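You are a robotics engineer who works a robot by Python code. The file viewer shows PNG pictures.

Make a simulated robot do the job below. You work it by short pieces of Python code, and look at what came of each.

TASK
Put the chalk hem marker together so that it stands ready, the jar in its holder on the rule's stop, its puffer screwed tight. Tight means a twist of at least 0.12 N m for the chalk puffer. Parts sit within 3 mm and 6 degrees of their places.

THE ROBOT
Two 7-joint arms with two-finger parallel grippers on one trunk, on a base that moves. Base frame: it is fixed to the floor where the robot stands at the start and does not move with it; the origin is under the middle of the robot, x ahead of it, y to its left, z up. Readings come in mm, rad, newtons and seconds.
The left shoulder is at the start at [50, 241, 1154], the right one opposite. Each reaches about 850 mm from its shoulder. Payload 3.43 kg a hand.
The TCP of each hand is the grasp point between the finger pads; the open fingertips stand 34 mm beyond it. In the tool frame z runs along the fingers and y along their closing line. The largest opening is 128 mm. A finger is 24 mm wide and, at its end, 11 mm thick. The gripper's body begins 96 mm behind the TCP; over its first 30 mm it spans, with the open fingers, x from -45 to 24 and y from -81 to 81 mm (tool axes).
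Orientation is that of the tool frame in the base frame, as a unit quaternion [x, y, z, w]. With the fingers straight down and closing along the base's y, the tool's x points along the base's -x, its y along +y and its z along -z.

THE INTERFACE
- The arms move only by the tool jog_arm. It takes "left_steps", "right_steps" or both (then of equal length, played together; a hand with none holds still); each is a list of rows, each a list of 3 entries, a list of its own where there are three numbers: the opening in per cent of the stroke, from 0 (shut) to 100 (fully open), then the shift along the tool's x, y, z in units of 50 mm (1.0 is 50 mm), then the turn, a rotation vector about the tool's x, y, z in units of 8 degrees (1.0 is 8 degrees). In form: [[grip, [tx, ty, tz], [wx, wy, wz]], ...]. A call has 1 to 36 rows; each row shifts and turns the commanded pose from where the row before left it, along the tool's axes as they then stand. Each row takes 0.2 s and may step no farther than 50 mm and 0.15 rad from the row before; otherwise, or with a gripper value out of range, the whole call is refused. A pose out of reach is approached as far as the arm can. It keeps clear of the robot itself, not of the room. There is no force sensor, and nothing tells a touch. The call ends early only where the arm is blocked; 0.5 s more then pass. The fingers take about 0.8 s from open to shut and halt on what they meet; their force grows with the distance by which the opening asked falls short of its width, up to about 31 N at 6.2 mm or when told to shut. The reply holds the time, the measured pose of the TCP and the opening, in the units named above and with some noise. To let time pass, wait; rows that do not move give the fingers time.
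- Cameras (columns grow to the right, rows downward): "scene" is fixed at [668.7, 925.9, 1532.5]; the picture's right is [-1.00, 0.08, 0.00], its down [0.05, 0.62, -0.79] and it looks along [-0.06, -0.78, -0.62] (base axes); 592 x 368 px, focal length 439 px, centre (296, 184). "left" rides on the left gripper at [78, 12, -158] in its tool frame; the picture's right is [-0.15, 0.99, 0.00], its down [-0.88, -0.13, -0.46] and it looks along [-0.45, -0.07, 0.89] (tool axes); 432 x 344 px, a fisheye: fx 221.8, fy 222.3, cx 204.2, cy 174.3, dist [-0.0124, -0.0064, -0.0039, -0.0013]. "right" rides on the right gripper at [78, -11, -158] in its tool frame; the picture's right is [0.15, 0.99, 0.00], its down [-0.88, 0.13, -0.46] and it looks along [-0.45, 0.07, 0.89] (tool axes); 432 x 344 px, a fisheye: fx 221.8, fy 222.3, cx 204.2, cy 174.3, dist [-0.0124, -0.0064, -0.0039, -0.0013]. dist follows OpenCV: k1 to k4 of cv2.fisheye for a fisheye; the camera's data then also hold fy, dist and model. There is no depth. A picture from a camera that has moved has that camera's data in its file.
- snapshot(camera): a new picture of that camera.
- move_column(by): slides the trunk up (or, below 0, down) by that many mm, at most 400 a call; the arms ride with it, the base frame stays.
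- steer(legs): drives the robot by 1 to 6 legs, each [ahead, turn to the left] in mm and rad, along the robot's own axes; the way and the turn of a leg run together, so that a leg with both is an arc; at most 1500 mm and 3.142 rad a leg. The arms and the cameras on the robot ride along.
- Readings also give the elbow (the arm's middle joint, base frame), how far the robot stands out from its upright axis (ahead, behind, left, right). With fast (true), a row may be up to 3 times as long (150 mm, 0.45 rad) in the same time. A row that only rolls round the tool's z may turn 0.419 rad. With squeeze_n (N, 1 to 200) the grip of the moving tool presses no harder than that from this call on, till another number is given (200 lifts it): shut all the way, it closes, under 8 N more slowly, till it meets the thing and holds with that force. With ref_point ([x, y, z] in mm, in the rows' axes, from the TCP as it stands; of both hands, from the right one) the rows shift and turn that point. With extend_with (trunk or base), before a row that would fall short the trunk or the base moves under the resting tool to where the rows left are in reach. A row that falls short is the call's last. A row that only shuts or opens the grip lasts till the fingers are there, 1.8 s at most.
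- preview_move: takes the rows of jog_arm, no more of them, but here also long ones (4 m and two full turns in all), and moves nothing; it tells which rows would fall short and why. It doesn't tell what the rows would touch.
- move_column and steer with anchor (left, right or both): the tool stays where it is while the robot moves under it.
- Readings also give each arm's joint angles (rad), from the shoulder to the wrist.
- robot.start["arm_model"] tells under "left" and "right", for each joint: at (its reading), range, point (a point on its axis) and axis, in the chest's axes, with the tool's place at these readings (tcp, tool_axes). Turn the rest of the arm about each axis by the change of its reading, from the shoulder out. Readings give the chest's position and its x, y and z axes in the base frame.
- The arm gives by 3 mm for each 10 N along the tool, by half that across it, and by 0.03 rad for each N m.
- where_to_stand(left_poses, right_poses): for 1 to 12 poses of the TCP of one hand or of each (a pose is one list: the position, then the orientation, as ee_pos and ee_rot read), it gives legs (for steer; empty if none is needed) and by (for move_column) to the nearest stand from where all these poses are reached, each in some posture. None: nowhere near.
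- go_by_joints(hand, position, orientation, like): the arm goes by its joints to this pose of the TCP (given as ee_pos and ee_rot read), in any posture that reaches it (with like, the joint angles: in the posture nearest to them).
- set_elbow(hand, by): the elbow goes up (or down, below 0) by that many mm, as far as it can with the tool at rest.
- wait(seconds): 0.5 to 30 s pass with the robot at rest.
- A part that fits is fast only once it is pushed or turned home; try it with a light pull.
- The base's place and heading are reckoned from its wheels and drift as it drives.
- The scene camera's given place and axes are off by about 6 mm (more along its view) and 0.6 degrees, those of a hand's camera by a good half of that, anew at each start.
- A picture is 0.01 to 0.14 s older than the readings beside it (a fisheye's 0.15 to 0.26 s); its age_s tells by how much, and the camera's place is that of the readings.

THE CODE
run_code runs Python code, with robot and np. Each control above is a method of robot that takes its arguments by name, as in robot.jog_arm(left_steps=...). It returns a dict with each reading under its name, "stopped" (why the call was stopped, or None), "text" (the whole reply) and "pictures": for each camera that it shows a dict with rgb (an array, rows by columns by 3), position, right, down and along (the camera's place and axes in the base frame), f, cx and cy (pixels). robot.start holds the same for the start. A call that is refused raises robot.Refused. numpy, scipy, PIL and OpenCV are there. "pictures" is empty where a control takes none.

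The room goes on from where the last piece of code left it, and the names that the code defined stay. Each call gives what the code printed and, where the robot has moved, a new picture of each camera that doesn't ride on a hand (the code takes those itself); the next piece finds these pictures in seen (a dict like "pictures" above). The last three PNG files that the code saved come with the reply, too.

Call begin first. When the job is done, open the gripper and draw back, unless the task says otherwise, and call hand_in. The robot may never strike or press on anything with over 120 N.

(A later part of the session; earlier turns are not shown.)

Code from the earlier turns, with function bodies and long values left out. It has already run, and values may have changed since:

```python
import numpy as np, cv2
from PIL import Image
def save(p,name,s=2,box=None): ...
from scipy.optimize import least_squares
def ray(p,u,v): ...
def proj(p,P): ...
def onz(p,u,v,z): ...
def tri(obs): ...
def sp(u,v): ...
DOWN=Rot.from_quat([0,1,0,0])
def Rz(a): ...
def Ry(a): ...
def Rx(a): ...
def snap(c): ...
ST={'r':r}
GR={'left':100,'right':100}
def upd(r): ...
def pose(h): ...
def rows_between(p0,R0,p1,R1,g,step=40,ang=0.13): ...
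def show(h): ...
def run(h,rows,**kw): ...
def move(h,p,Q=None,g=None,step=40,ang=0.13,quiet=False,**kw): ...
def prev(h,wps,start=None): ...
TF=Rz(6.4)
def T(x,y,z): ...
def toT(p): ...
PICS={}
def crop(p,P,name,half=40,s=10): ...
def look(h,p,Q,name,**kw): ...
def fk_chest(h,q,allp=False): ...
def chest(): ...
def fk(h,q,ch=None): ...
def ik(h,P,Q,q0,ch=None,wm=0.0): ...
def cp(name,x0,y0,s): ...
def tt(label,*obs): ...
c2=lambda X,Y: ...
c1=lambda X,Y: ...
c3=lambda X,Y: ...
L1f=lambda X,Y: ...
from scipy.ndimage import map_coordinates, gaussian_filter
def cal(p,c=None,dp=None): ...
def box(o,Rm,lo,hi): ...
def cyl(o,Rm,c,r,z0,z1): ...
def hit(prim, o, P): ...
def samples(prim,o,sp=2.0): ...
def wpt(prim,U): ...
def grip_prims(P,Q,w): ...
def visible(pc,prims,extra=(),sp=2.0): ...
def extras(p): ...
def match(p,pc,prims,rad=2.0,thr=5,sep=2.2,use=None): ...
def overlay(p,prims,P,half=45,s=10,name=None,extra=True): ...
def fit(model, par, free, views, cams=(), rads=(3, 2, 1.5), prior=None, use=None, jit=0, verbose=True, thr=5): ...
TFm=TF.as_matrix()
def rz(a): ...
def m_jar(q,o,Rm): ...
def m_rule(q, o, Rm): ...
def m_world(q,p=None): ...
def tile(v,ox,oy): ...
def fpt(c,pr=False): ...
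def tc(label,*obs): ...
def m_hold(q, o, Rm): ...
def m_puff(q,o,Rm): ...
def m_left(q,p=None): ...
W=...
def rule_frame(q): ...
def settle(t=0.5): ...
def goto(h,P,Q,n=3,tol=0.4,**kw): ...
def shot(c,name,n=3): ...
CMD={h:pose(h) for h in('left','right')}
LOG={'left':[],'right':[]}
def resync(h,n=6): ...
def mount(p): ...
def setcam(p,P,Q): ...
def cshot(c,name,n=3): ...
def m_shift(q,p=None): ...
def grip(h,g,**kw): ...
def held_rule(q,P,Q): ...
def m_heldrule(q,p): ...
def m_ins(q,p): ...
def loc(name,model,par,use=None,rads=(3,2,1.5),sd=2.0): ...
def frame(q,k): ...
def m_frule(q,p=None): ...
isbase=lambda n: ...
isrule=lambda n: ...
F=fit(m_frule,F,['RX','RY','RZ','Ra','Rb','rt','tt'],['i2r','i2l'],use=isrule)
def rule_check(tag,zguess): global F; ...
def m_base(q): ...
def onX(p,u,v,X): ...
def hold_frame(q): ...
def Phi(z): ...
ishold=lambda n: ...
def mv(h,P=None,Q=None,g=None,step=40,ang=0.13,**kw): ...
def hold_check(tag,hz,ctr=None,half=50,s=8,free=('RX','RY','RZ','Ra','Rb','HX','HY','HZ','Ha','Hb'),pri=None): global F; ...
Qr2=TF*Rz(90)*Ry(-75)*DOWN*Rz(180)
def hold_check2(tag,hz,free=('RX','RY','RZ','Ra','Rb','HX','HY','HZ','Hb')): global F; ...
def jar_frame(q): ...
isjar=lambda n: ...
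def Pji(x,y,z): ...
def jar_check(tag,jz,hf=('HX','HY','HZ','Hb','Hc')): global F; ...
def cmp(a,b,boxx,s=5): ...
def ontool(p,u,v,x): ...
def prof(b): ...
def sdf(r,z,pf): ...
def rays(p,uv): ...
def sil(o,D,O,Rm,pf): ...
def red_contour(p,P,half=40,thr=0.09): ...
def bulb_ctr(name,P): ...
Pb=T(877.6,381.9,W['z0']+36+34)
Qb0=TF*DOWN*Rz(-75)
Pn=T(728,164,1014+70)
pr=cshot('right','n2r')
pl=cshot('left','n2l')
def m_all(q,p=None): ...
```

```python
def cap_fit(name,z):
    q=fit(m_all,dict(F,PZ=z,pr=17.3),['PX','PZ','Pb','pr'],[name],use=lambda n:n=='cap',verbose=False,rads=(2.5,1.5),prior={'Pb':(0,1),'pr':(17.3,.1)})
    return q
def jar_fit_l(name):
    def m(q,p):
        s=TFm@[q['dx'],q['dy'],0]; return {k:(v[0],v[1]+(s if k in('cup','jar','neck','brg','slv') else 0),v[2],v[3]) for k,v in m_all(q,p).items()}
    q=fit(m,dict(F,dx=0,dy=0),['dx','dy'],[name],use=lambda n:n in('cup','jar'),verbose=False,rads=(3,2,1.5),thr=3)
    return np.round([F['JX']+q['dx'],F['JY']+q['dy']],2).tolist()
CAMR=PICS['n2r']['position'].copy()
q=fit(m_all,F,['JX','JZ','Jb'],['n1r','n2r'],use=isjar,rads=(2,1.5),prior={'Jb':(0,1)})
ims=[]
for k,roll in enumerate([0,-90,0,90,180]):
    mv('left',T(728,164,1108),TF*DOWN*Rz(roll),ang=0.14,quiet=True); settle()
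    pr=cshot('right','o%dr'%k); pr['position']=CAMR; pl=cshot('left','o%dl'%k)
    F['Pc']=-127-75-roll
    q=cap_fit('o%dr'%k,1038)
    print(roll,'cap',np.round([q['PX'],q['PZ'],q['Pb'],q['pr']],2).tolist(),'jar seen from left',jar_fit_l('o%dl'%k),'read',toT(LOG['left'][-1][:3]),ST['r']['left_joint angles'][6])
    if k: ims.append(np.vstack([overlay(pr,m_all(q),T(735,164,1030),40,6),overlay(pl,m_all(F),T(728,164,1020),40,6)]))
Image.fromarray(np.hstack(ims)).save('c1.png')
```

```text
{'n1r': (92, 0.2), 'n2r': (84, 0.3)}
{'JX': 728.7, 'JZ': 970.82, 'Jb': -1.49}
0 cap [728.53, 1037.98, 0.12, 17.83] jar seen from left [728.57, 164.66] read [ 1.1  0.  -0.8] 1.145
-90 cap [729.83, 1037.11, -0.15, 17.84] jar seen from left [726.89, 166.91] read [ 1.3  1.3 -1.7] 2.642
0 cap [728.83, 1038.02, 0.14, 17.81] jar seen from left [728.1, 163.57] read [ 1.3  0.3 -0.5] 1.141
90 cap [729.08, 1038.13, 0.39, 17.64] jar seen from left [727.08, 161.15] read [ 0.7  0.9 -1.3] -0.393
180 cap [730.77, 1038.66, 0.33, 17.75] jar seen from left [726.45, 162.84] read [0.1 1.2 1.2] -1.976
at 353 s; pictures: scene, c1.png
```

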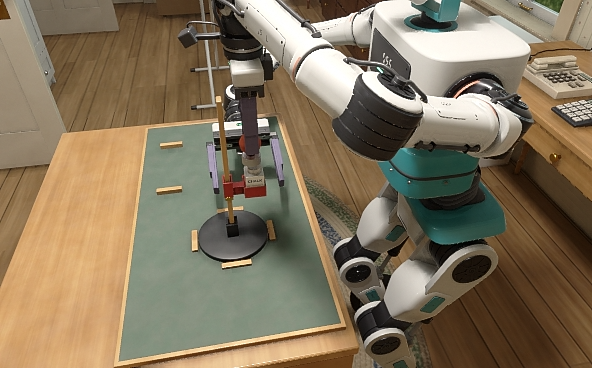

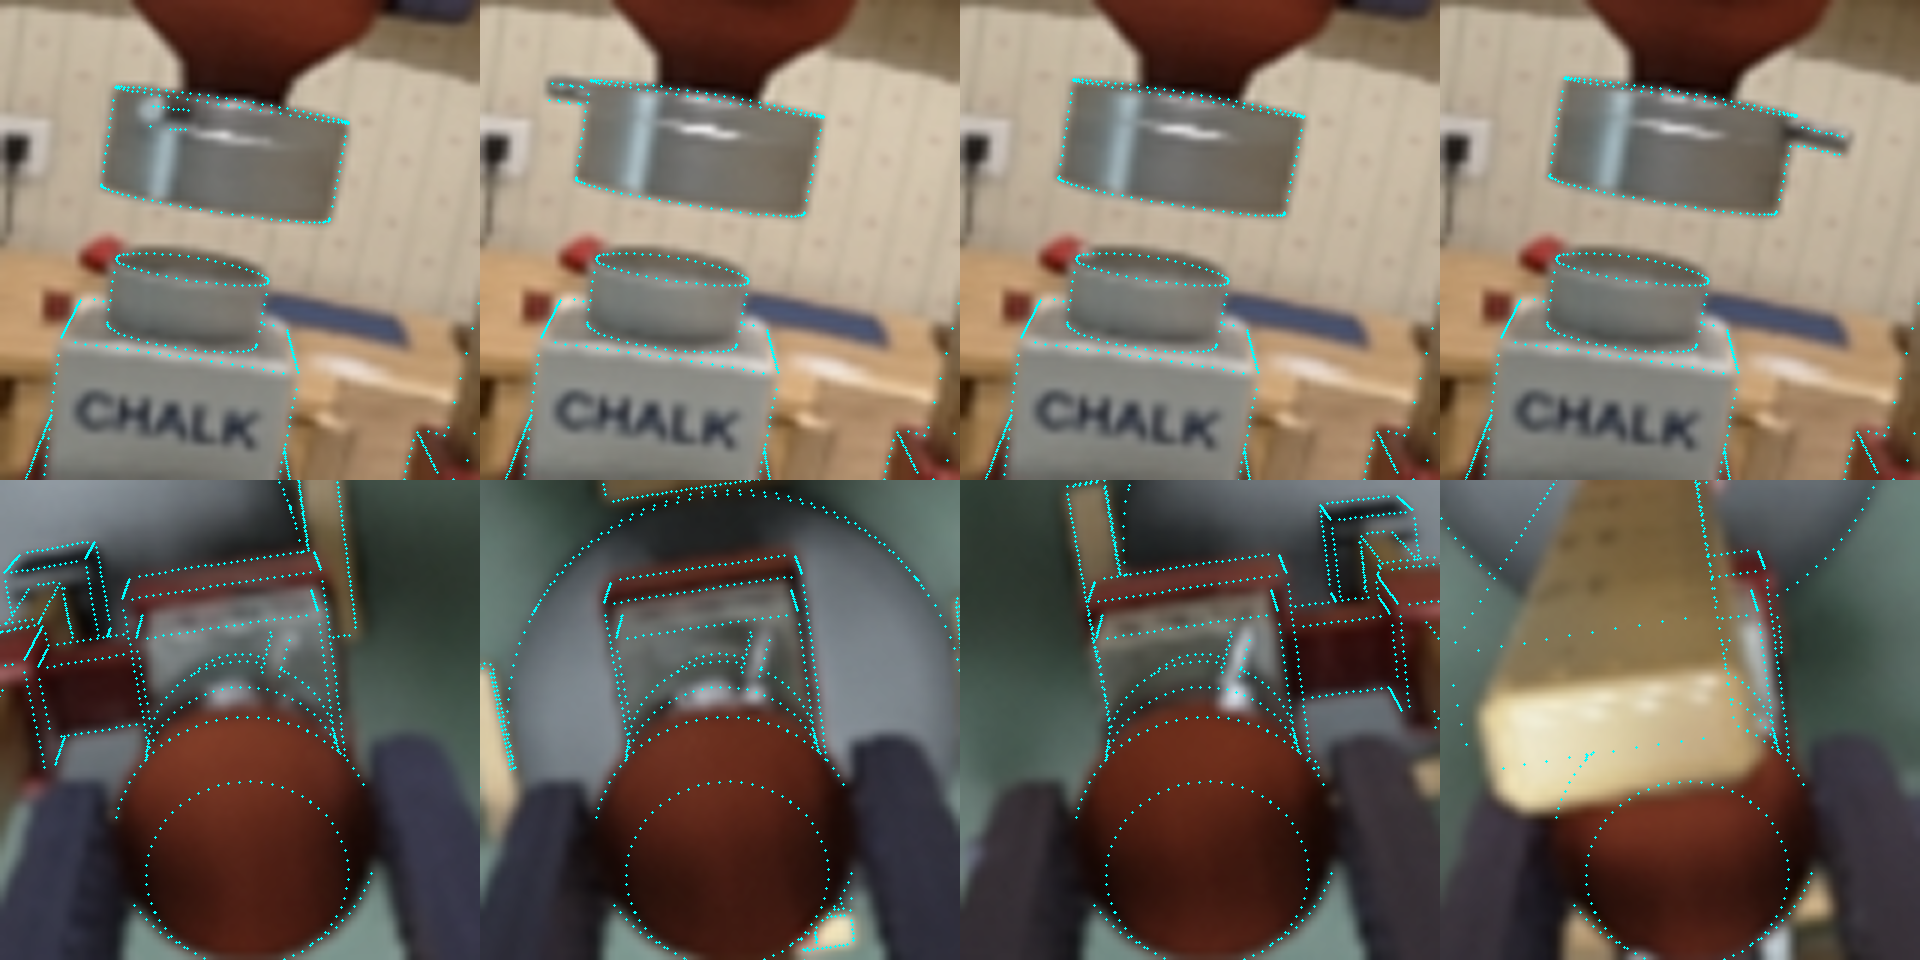

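```python
CC=np.array([1.05,-0.35,70.]); AX=[726.2,163.8]; F['pr']=17.8
def cap_pose(roll,z):
    Q=TF*DOWN*Rz(roll); return T(AX[0],AX[1],z)-Q.apply(CC),Q
SC={'roll':180,'z':1038}
def turn(roll,z,dr=7.5,dz=2.0,**kw):
    n=int(max(1,np.ceil(abs(roll-SC['roll'])/dr),np.ceil(abs(z-SC['z'])/dz))); rows=[]; p0,R0=CMD['left']
    for i in range(1,n+1):
        P,Q=cap_pose(SC['roll']+(roll-SC['roll'])*i/n,SC['z']+(z-SC['z'])*i/n)
        rows+=rows_between(p0,R0,P,Q,GR['left'],40,0.149); p0,R0=P,Q
    t=robot.preview_move(left_steps=rows[:36])['text']
    if 'every row' not in t: raise RuntimeError(t)
    r=run('left',rows,**kw); CMD['left']=(p0,R0); SC.update(roll=roll,z=z)
    if r['stopped'] or 'short' in r['text']: print('!!',r['text'])
    p,Qm=pose('left'); LOG['left'].append(np.r_[p-p0,np.degrees((Qm*R0.inv()).as_rotvec())])
def cap_fit(name,z):
    return fit(m_all,dict(F,PZ=z),['PX','PZ','Pb'],[name],use=lambda n:n=='cap',verbose=False,rads=(2.5,1.5),prior={'Pb':(0,1)})
NS=[0]
def obs(zg=None,noz=None):
    settle(); k=NS[0]; NS[0]+=1
    pr=cshot('right','q%dr'%k); pr['position']=CAMR; pl=cshot('left','q%dl'%k)
    F['Pc']=-127-70-SC['roll'] if noz is None else noz
    q=cap_fit('q%dr'%k,SC['z'] if zg is None else zg); F.update({a:q[a] for a in('PX','PZ','Pb')})
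    print(k,'roll',SC['roll'],'cmd z',SC['z'],'cap X,Z,tilt',np.round([q['PX'],q['PZ'],q['Pb']],2).tolist(),'read',toT(LOG['left'][-1][:3]),'w',ST['r']['left_gripper_width'],'j7',ST['r']['left_joint angles'][6])
    return np.vstack([crop(cal(pr),T(735,164,1020),None,40,6)[0],cv2.resize(pl['rgb'][100:180,165:245],None,fx=6,fy=6,interpolation=cv2.INTER_CUBIC)])
turn(40,1036); turn(-90,1032)
ims=[]
for z in [1028,1024,1022,1020]:
    turn(-90,z,dz=1); ims.append(obs())
    if F['PZ']>z+1.8: break
Image.fromarray(np.hstack(ims)).save('c1.png')
```

```text
0 roll -90 cmd z 1028 cap X,Z,tilt [726.31, 1027.03, 0.13] read [-0.3  1.  -0.5] w 39.5 j7 2.513
1 roll -90 cmd z 1024 cap X,Z,tilt [726.63, 1024.57, 0.01] read [ 0.5  1.1 -0.3] w 39.5 j7 2.517
2 roll -90 cmd z 1022 cap X,Z,tilt [727.23, 1022.29, 0.07] read [ 0.   1.4 -1.3] w 39.6 j7 2.52
3 roll -90 cmd z 1020 cap X,Z,tilt [727.65, 1021.43, -0.21] read [0.6 0.8 0.8] w 39.6 j7 2.522
at 367 s; pictures: scene, c1.png
```

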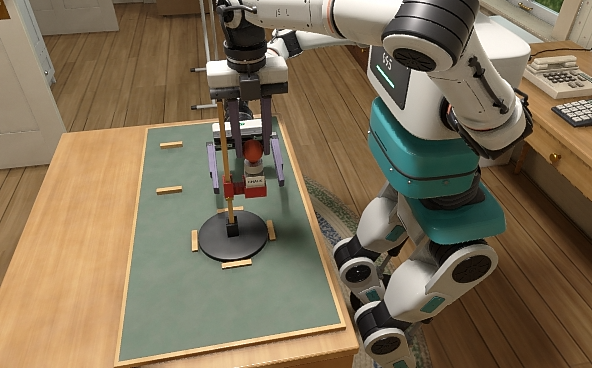

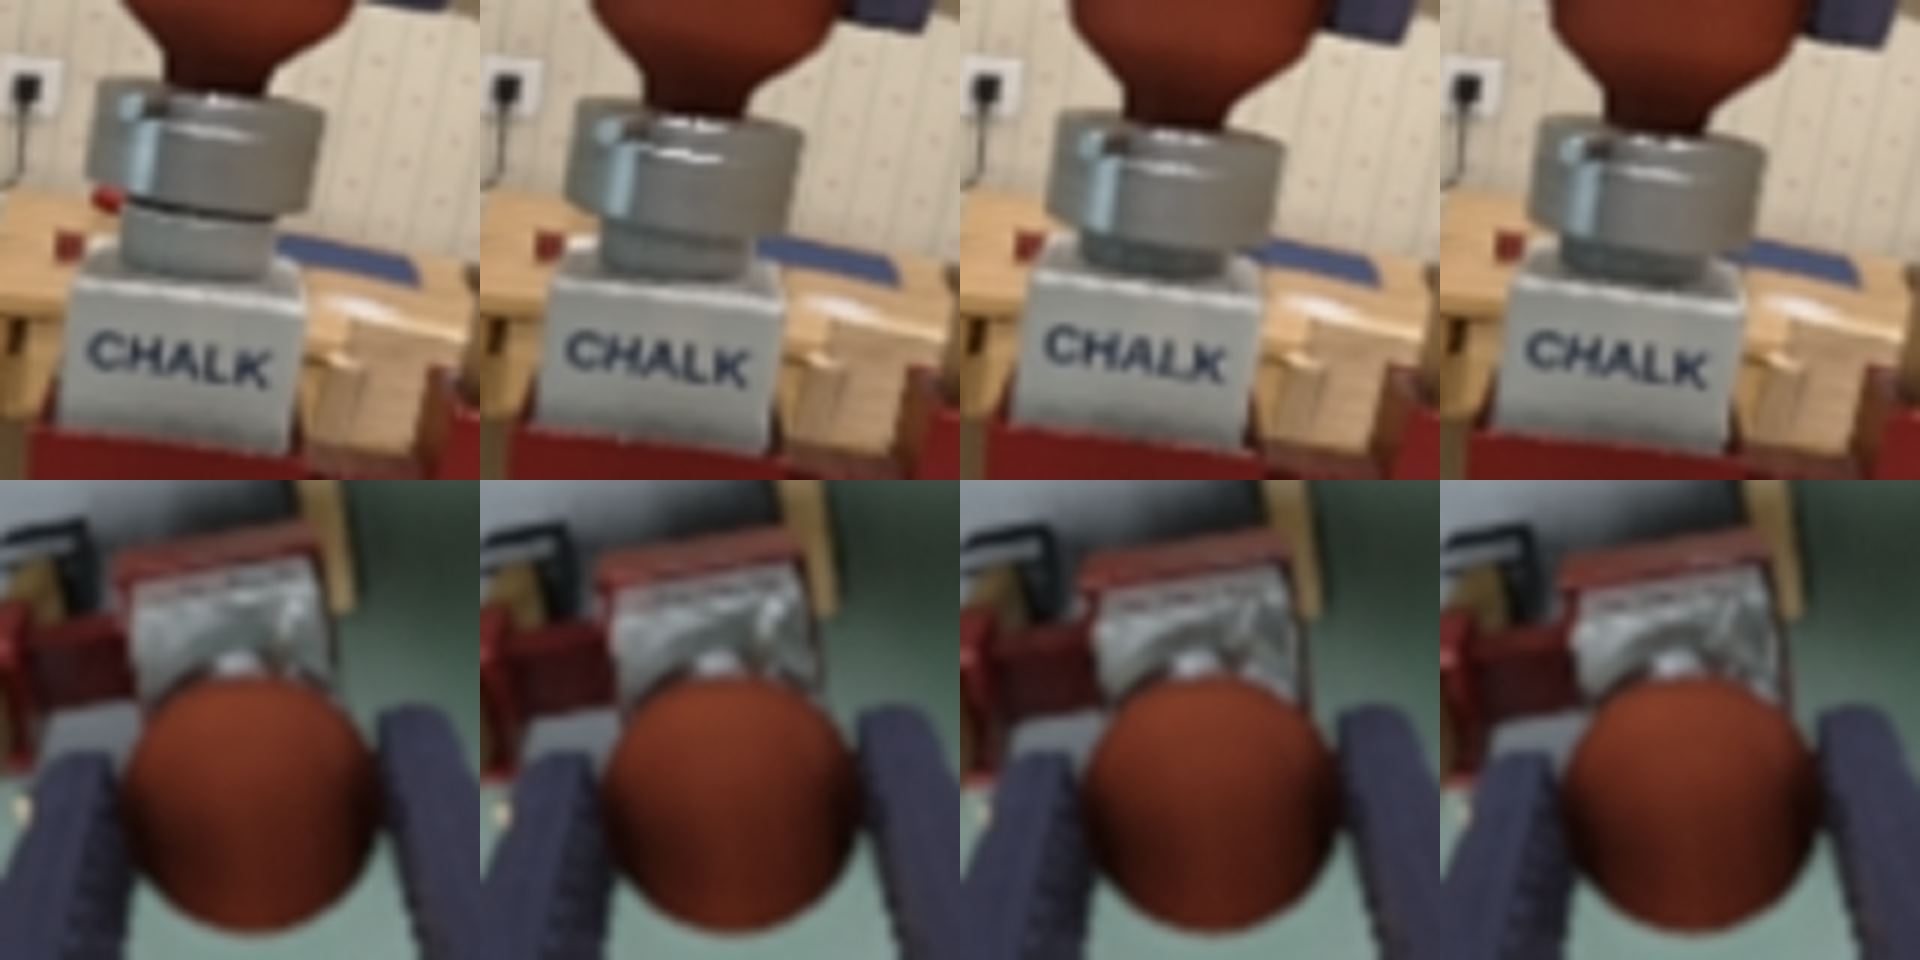

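```python
ims=[]
for roll in [-60,-30,0,30]:
    turn(roll,min(SC['z'],round(F['PZ']-1.5,1)),dr=6); ims.append(obs(F['PZ']-0.3))
Image.fromarray(np.hstack(ims)).save('c1.png')
```

```text
4 roll -60 cmd z 1019.9 cap X,Z,tilt [727.36, 1021.34, -0.25] read [-0.   1.   0.5] w 39.6 j7 2.049
5 roll -30 cmd z 1019.8 cap X,Z,tilt [726.91, 1020.9, -1.04] read [-1.8  1.7 -0.2] w 39.6 j7 1.567
6 roll 0 cmd z 1019.4 cap X,Z,tilt [727.6, 1020.66, -0.6] read [-0.6  0.5  0.1] w 39.6 j7 1.073
7 roll 30 cmd z 1019.2 cap X,Z,tilt [727.35, 1020.79, -0.1] read [-0.7  0.5  0.3] w 39.6 j7 0.583
at 374 s; pictures: scene, c1.png
```

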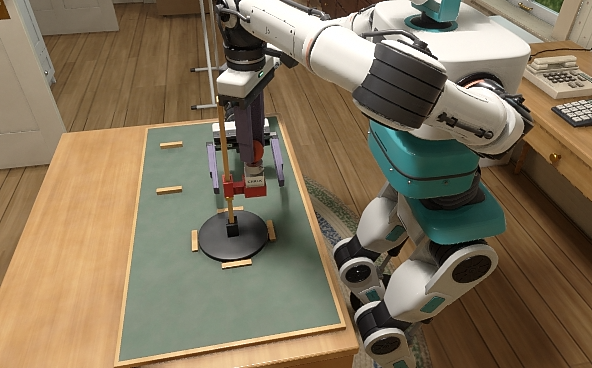

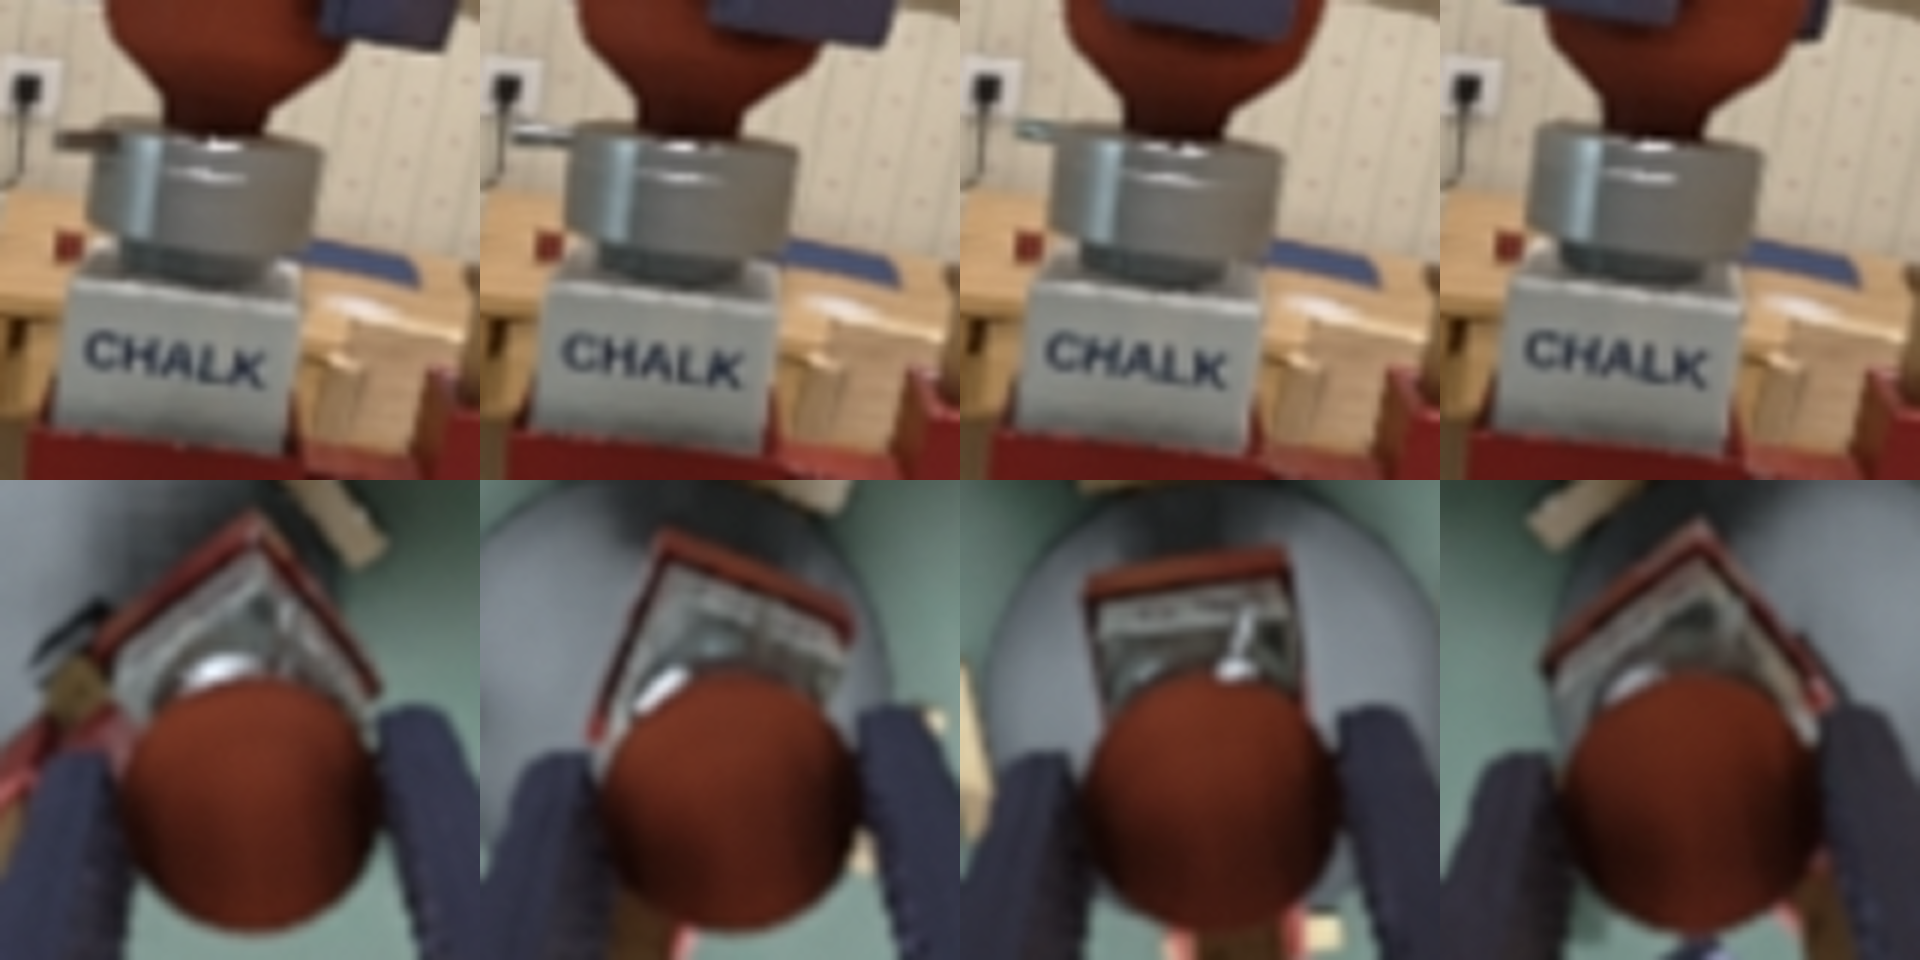

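```python
ims=[]
for roll in [75,120,165,210]:
    turn(roll,min(SC['z'],round(F['PZ']-1.7,1)),dr=6); ims.append(obs(F['PZ']-0.3))
Image.fromarray(np.hstack(ims)).save('c1.png')
save(shot('scene','s'),'s.png',5,(170,40,330,220))
```

```text
8 roll 75 cmd z 1019.1 cap X,Z,tilt [727.95, 1020.94, -0.29] read [-0.2  1.3  0.4] w 39.6 j7 -0.166
9 roll 120 cmd z 1019.1 cap X,Z,tilt [727.69, 1020.46, -0.21] read [-0.5  0.8  0.3] w 39.6 j7 -0.918
10 roll 165 cmd z 1018.8 cap X,Z,tilt [727.56, 1019.84, -0.16] read [-0.5  0.8  0.5] w 39.6 j7 -1.679
11 roll 210 cmd z 1018.1 cap X,Z,tilt [727.58, 1019.97, 0.29] read [0.7 1.1 1.4] w 39.6 j7 -2.452
at 384 s; pictures: scene, c1.png, s.png
```

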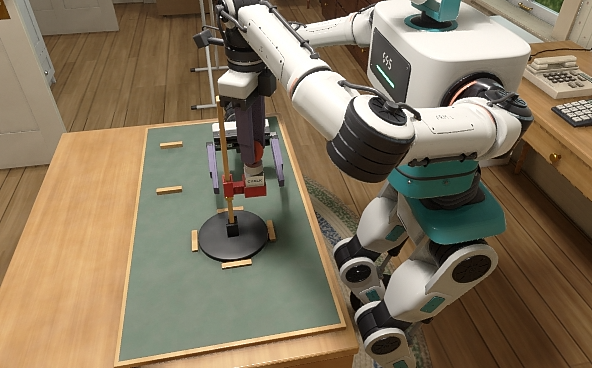

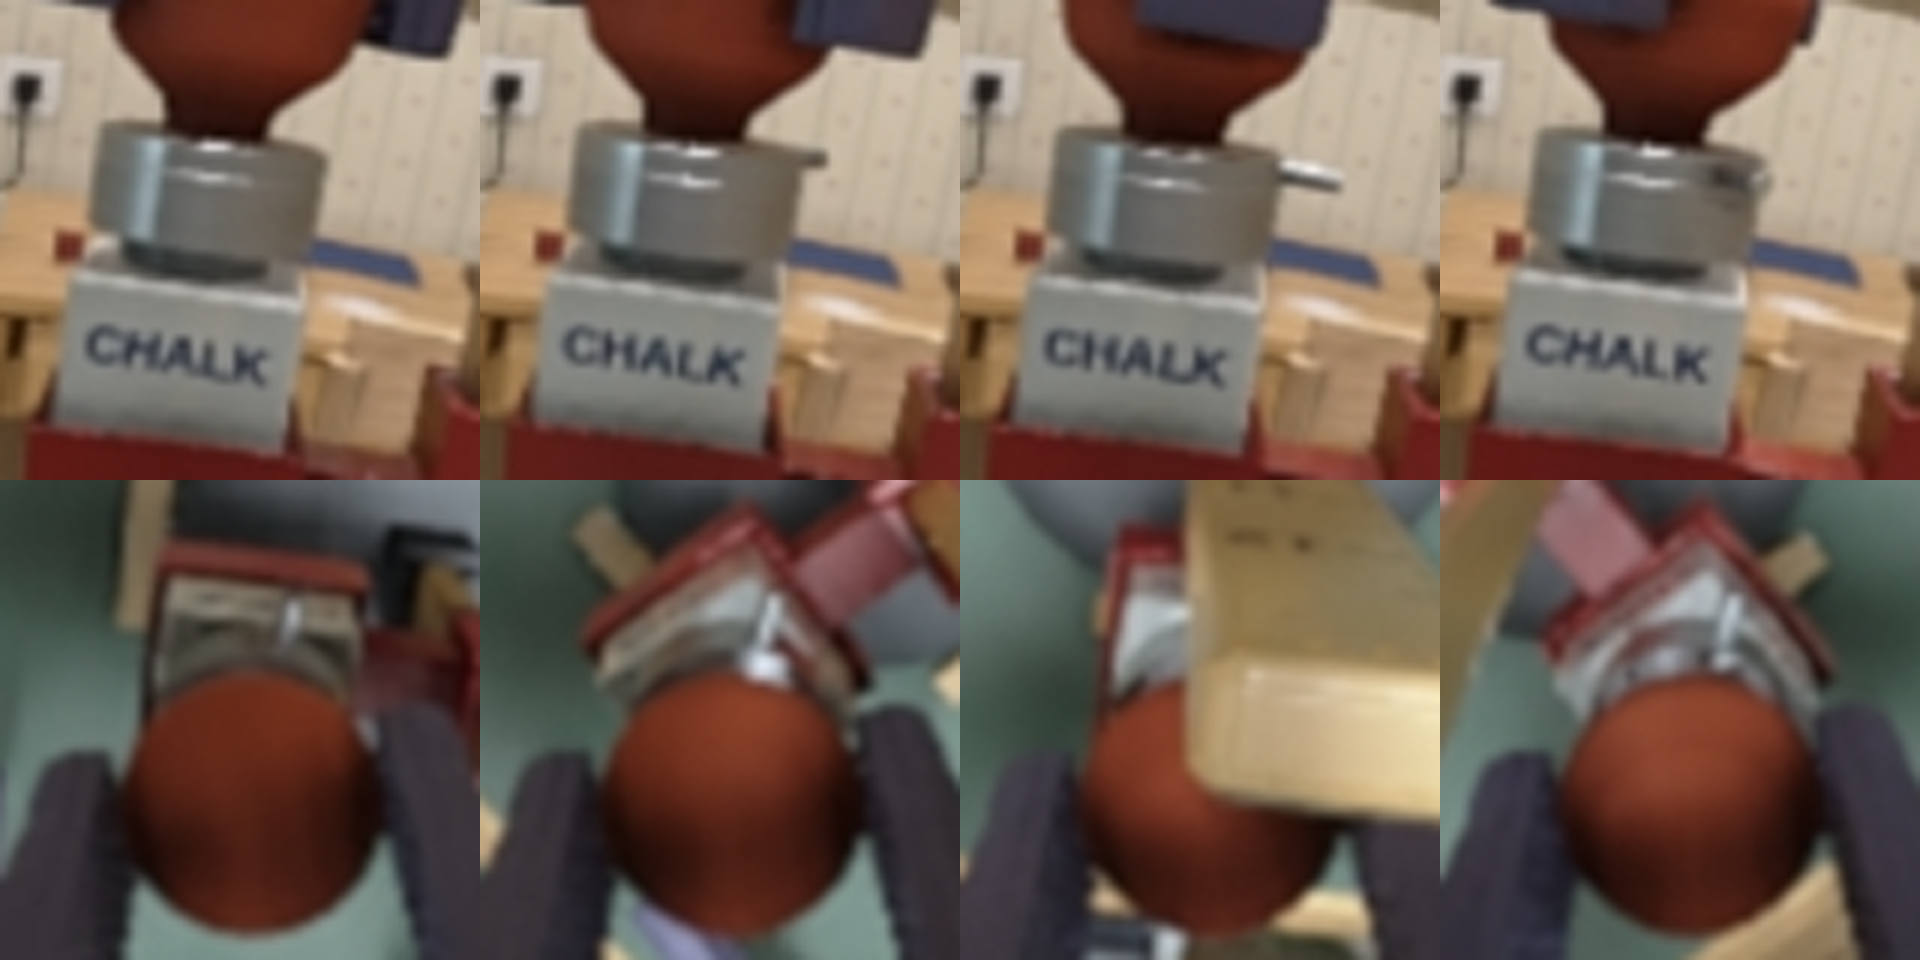

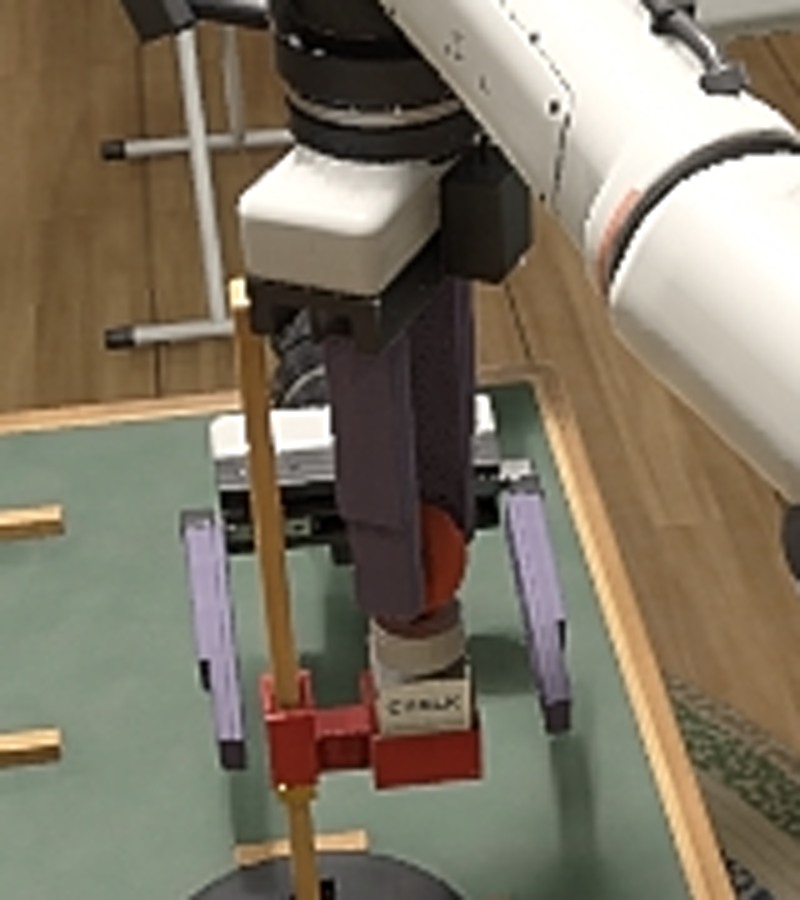

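```python
turn(210,1020,dz=1); ims=[obs(1020)]
grip('left',38); ims.append(obs(1020))
CC=np.array([0.5,-0.1,70.]); AX=[726.2,163.8]
turn(60,1020.3,dr=8); turn(-100,1020,dr=8); ims.append(obs(1020,noz=-127-70-210))
grip('left',0,squeeze_n=10); settle(0.6); ims.append(obs(1020,noz=-127-70-210))
Image.fromarray(np.hstack(ims)).save('c1.png')
```

```text
12 roll 210 cmd z 1020 cap X,Z,tilt [727.51, 1020.31, 0.22] read [ 0.9  1.  -0.1] w 39.6 j7 -2.452
left width 48.2
13 roll 210 cmd z 1020 cap X,Z,tilt [726.91, 1018.96, -0.7] read [ 0.9  1.  -0.1] w 48.2 j7 -2.452
14 roll -100 cmd z 1020 cap X,Z,tilt [726.94, 1018.96, -0.66] read [0.4 2.1 1. ] w 48.2 j7 2.681
left width 39.1
15 roll -100 cmd z 1020 cap X,Z,tilt [728.03, 1019.28, -0.17] read [0.4 2.1 1. ] w 39.1 j7 2.681
at 399 s; pictures: scene, c1.png
```

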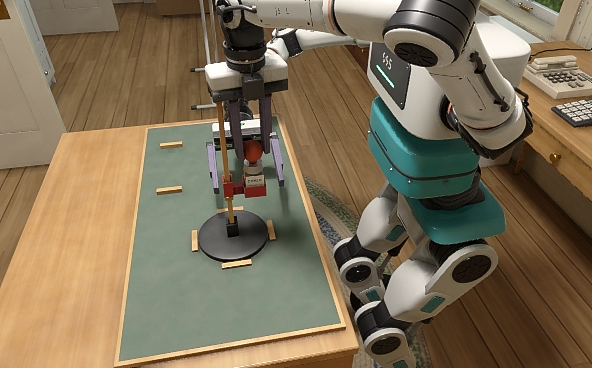

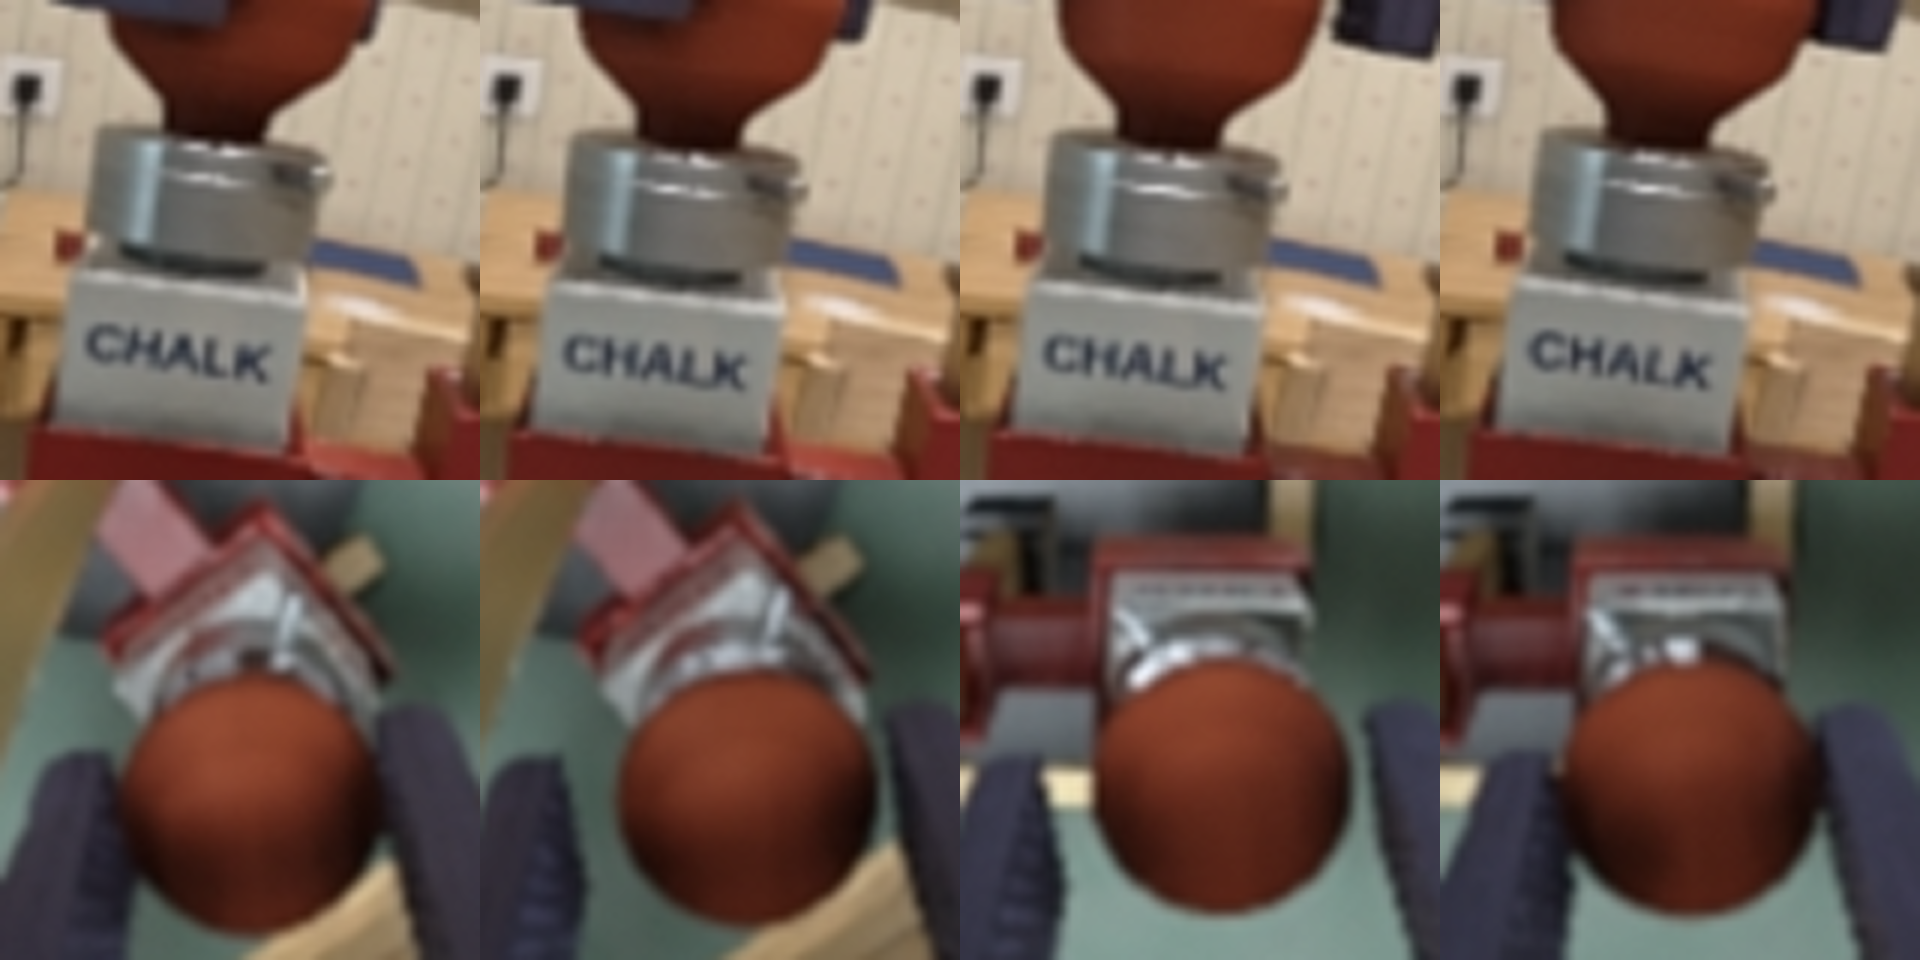

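```python
def bulb_px(name):
    # bulb centre in the left picture from its left, right and far outline
    p=PICS[name]; P=p['tcp'][0]+p['tcp'][1].apply([0,0,27]); c=red_contour(p,P,thr=0.09)
    c0=np.array([(c[:,0].min()+c[:,0].max())/2,c[:,1].max()-21.5]); m=c[:,1]>c0[1]-12
    s=least_squares(lambda x:np.hypot(*(c[m]-x[:2]).T)-x[2],[*c0,21.5],loss='cauchy',f_scale=0.4); return s.x
def bulb_tool(name,z=27):
    p=PICS[name]; b=bulb_px(name); o,d=ray(cal(p),b[0],b[1]); P,Q=p['tcp']; o=Q.inv().apply(o-P); d=Q.inv().apply(d)
    return (o+d*(z-o[2])/d[2])[:2],b
for n in['pb0','pb1','pb2','pb3','pc1','q0l','q12l','q13l','q14l','q15l']: print(n,*bulb_tool(n))
grip('left',38)
CC=np.array([0.,0,70.]); AX=[725.3,161.8]
def centre(rolls,z):
    A=[];b=[]
    for roll in rolls:
        turn(roll,z,dr=8); settle(); cshot('left','tmp'); t,px=bulb_tool('tmp'); Rm=(TF.inv()*CMD['left'][1]).as_matrix()[:2,:2]
        print(roll,t.round(2).tolist(),(Rm@t).round(2).tolist()); A.append(np.c_[np.eye(2),Rm[:,:1]]); b.append(Rm@t)
    x=np.linalg.lstsq(np.vstack(A),np.concatenate(b),rcond=None)[0]; print('axis offset',x.round(2).tolist()); return x
x=centre([-100,0,80,-100],1018.5)
```

```text
pb0 [ 2.  -0.2] [206.  153.1  22. ]
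pb1 [ 2.8 -0.6] [205.4 152.4  21.7]
pb2 [-0.2  0.1] [206.6 155.4  20.9]
pb3 [2.2 0.4] [206.6 152.9  21.7]
pc1 [6.2 0.3] [205.8 148.7  26.7]
q0l [-35.7  -4.4] [207.3 189.1  38. ]
q12l [-18.8 -28.2] [180.1 177.3  14.8]
q13l [2.6 2.6] [209.  152.1  21. ]
q14l [12.9 -4. ] [199.9 142.5  31. ]
q15l [-32.7  -1.7] [209.6 186.1  35.8]
left width 48.1
-100 [10.79, -5.84] [7.63, -9.61]
0 [-0.83, -0.68] [0.83, -0.68]
80 [0.77, 0.11] [-0.02, 0.78]
-100 [0.78, 0.37] [-0.23, -0.83]
axis offset [2.66, -1.86, 2.97]
at 413 s; pictures: scene
```

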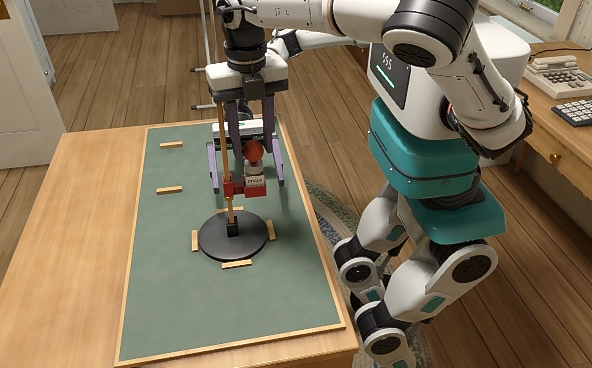

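```python
def bulb_px(name):
    im=PICS[name]['rgb'].astype(float); red=gaussian_filter(im[...,0]-im[...,1],0.6)
    nr=gaussian_filter((im[...,0]-im[...,1])/(im[...,0]+im[...,1]+20),0.6)
    a=np.radians(np.arange(0,360,4)); d=np.c_[np.cos(a),np.sin(a)]
    def sc(x):
        pi=x[:2]+d*(x[2]-0.8); po=x[:2]+d*(x[2]+0.8)
        g=map_coordinates(nr,pi.T[::-1],order=1)-map_coordinates(nr,po.T[::-1],order=1)
        return -np.mean(np.sqrt(np.clip(g,0,None)))
    best=min(((sc(np.array([u,v,21.5])),u,v) for u in np.arange(200,213,.5) for v in np.arange(146,160,.5)))
    from scipy.optimize import minimize
    return minimize(sc,[best[1],best[2],21.5],method='Nelder-Mead',options=dict(initial_simplex=np.array([best[1],best[2],21.5])+np.r_[np.zeros((1,3)),np.eye(3)*.4])).x
for n in['pb0','pb1','pb2','pb3','pc1','q0l','q12l','q13l','q14l','q15l']: print(n,*bulb_tool(n))
x=centre([-100,0,80,-100],1018.5)
```

```text
pb0 [ 1.9 -0.4] [205.8 153.3  21.9]
pb1 [ 2.  -0.6] [205.6 153.2  21.4]
pb2 [0.  0.1] [206.6 155.1  21.2]
pb3 [2.2 0.4] [206.6 152.9  21.9]
pc1 [1.6 0.4] [206.7 153.5  21.8]
q0l [2.1 0.1] [206.3 153.   21.3]
q12l [2.  0.1] [206.3 153.1  21.3]
q13l [2.6 2.6] [209.  152.1  21.1]
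q14l [4.6 2.1] [208.1 150.2  20.9]
q15l [4.8 0.5] [206.3 150.2  21.2]
-100 [1.12, 0.42] [-0.22, -1.18]
0 [0.18, 0.06] [-0.18, 0.06]
80 [0.28, 0.38] [0.32, 0.34]
-100 [1.35, 0.59] [-0.35, -1.43]
axis offset [0.03, -0.4, 0.64]
at 425 s; pictures: scene
```

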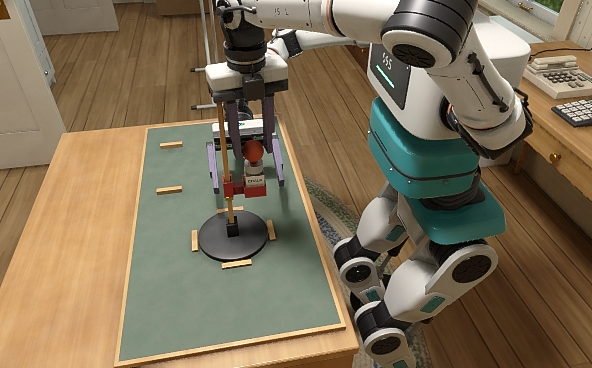

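```python
AX=[725.3,161.4]; turn(-100,1018.7); grip('left',0,squeeze_n=10); settle(0.6)
ims=[]; z0=1018.7; NZ=-47
for roll in [-60,-20,20,60]:
    turn(roll,round(z0-0.8-(roll+100)/360*3,2),dr=6); ims.append(obs(F['PZ']-0.3,noz=NZ-(roll+100)))
Image.fromarray(np.hstack(ims)).save('c1.png')
```

```text
left width 39.1
16 roll -60 cmd z 1017.57 cap X,Z,tilt [727.61, 1018.66, -1.04] read [0.2 1.6 0.9] w 39.1 j7 2.072
17 roll -20 cmd z 1017.23 cap X,Z,tilt [727.63, 1017.94, -0.26] read [-1.6  0.1  2.3] w 39.1 j7 1.424
18 roll 20 cmd z 1016.9 cap X,Z,tilt [727.58, 1018.06, -0.68] read [0.4 2.3 0.4] w 39.1 j7 0.771
19 roll 60 cmd z 1016.57 cap X,Z,tilt [727.53, 1018.31, 0.46] read [0.5 1.  1.8] w 39.1 j7 0.103
at 437 s; pictures: scene, c1.png
```

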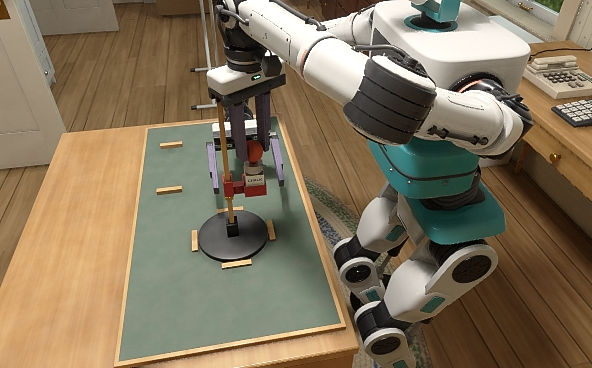

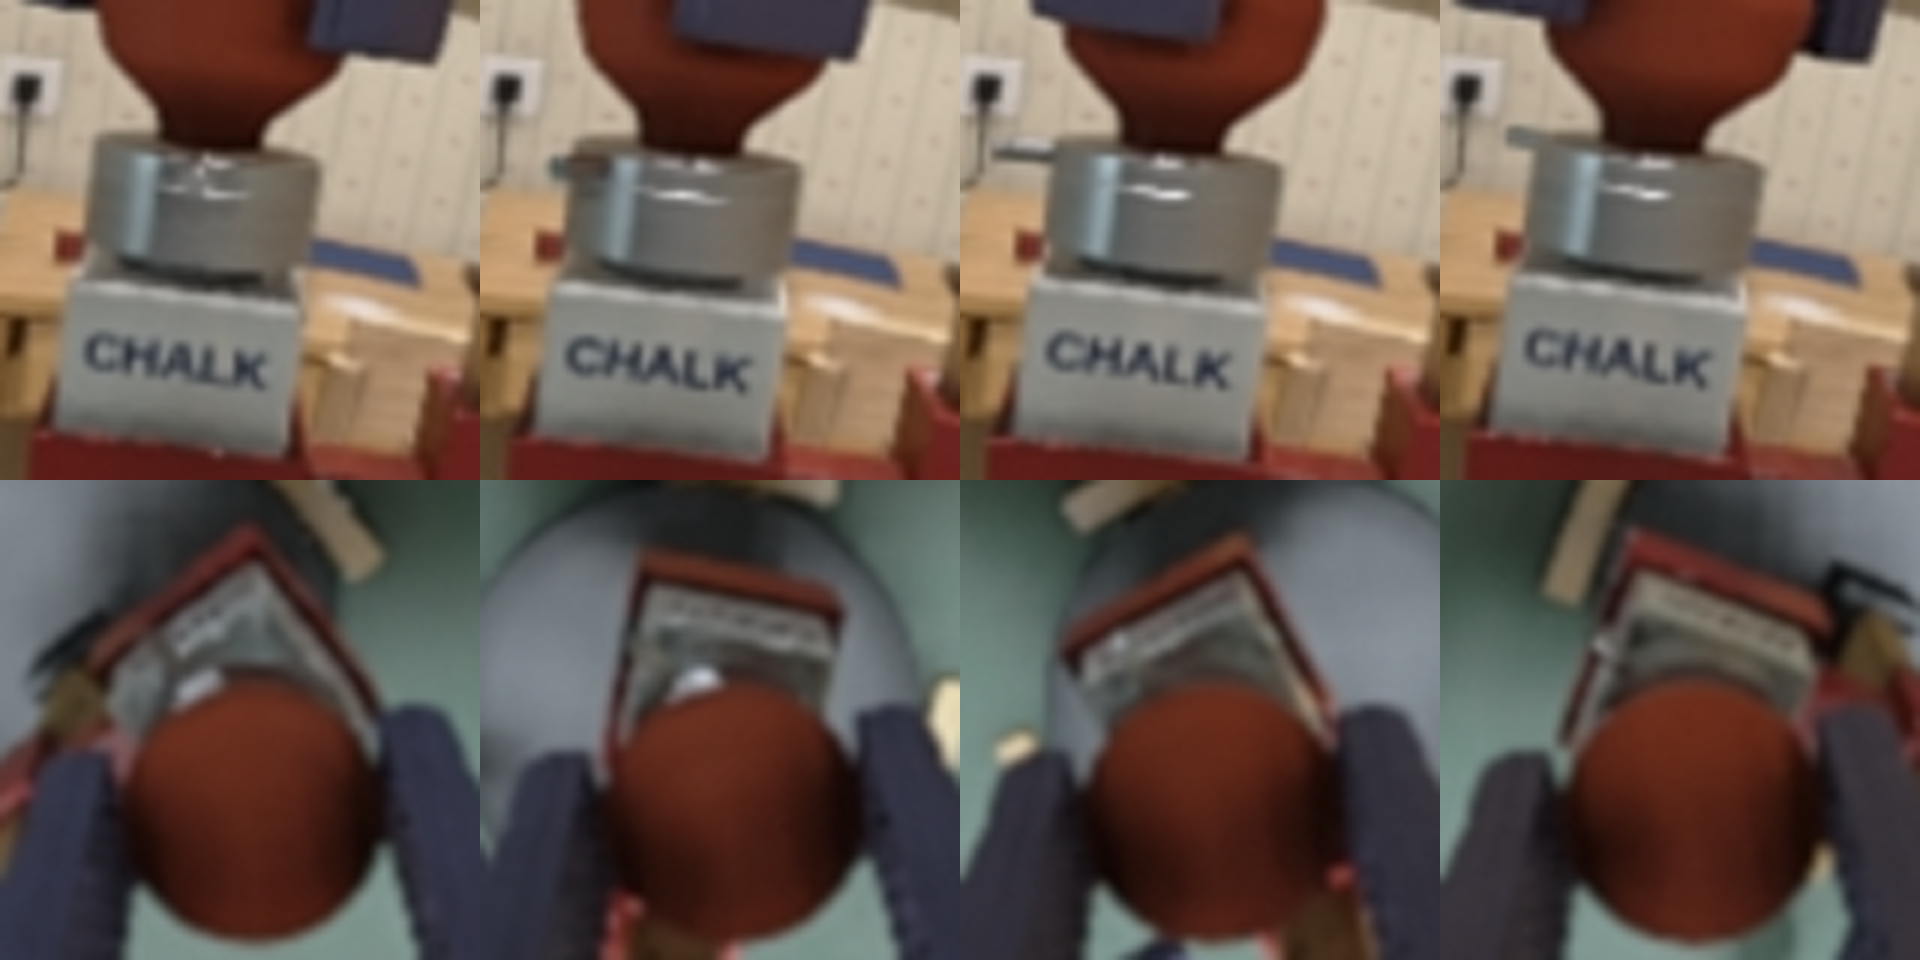

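```python
ims=[]
for roll in [100,140,180,215]:
    turn(roll,round(z0-0.8-(roll+100)/360*3,2),dr=6); ims.append(obs(F['PZ']-0.3,noz=NZ-(roll+100)))
Image.fromarray(np.hstack(ims)).save('c1.png')
save(PICS['q%dr'%(NS[0]-1)],'r.png',2)
```

```text
20 roll 100 cmd z 1016.23 cap X,Z,tilt [727.01, 1017.88, -0.72] read [0.1 0.5 1.2] w 39.1 j7 -0.571
21 roll 140 cmd z 1015.9 cap X,Z,tilt [727.41, 1018.3, -1.24] read [-0.1  0.2  1.9] w 39.1 j7 -1.246
22 roll 180 cmd z 1015.57 cap X,Z,tilt [727.1, 1017.53, 0.29] read [0.1 0.6 1.3] w 39.1 j7 -1.929
23 roll 215 cmd z 1015.28 cap X,Z,tilt [726.45, 1017.19, 1.71] read [0.7 3.6 1.5] w 39.1 j7 -2.524
at 446 s; pictures: scene, c1.png, r.png
```

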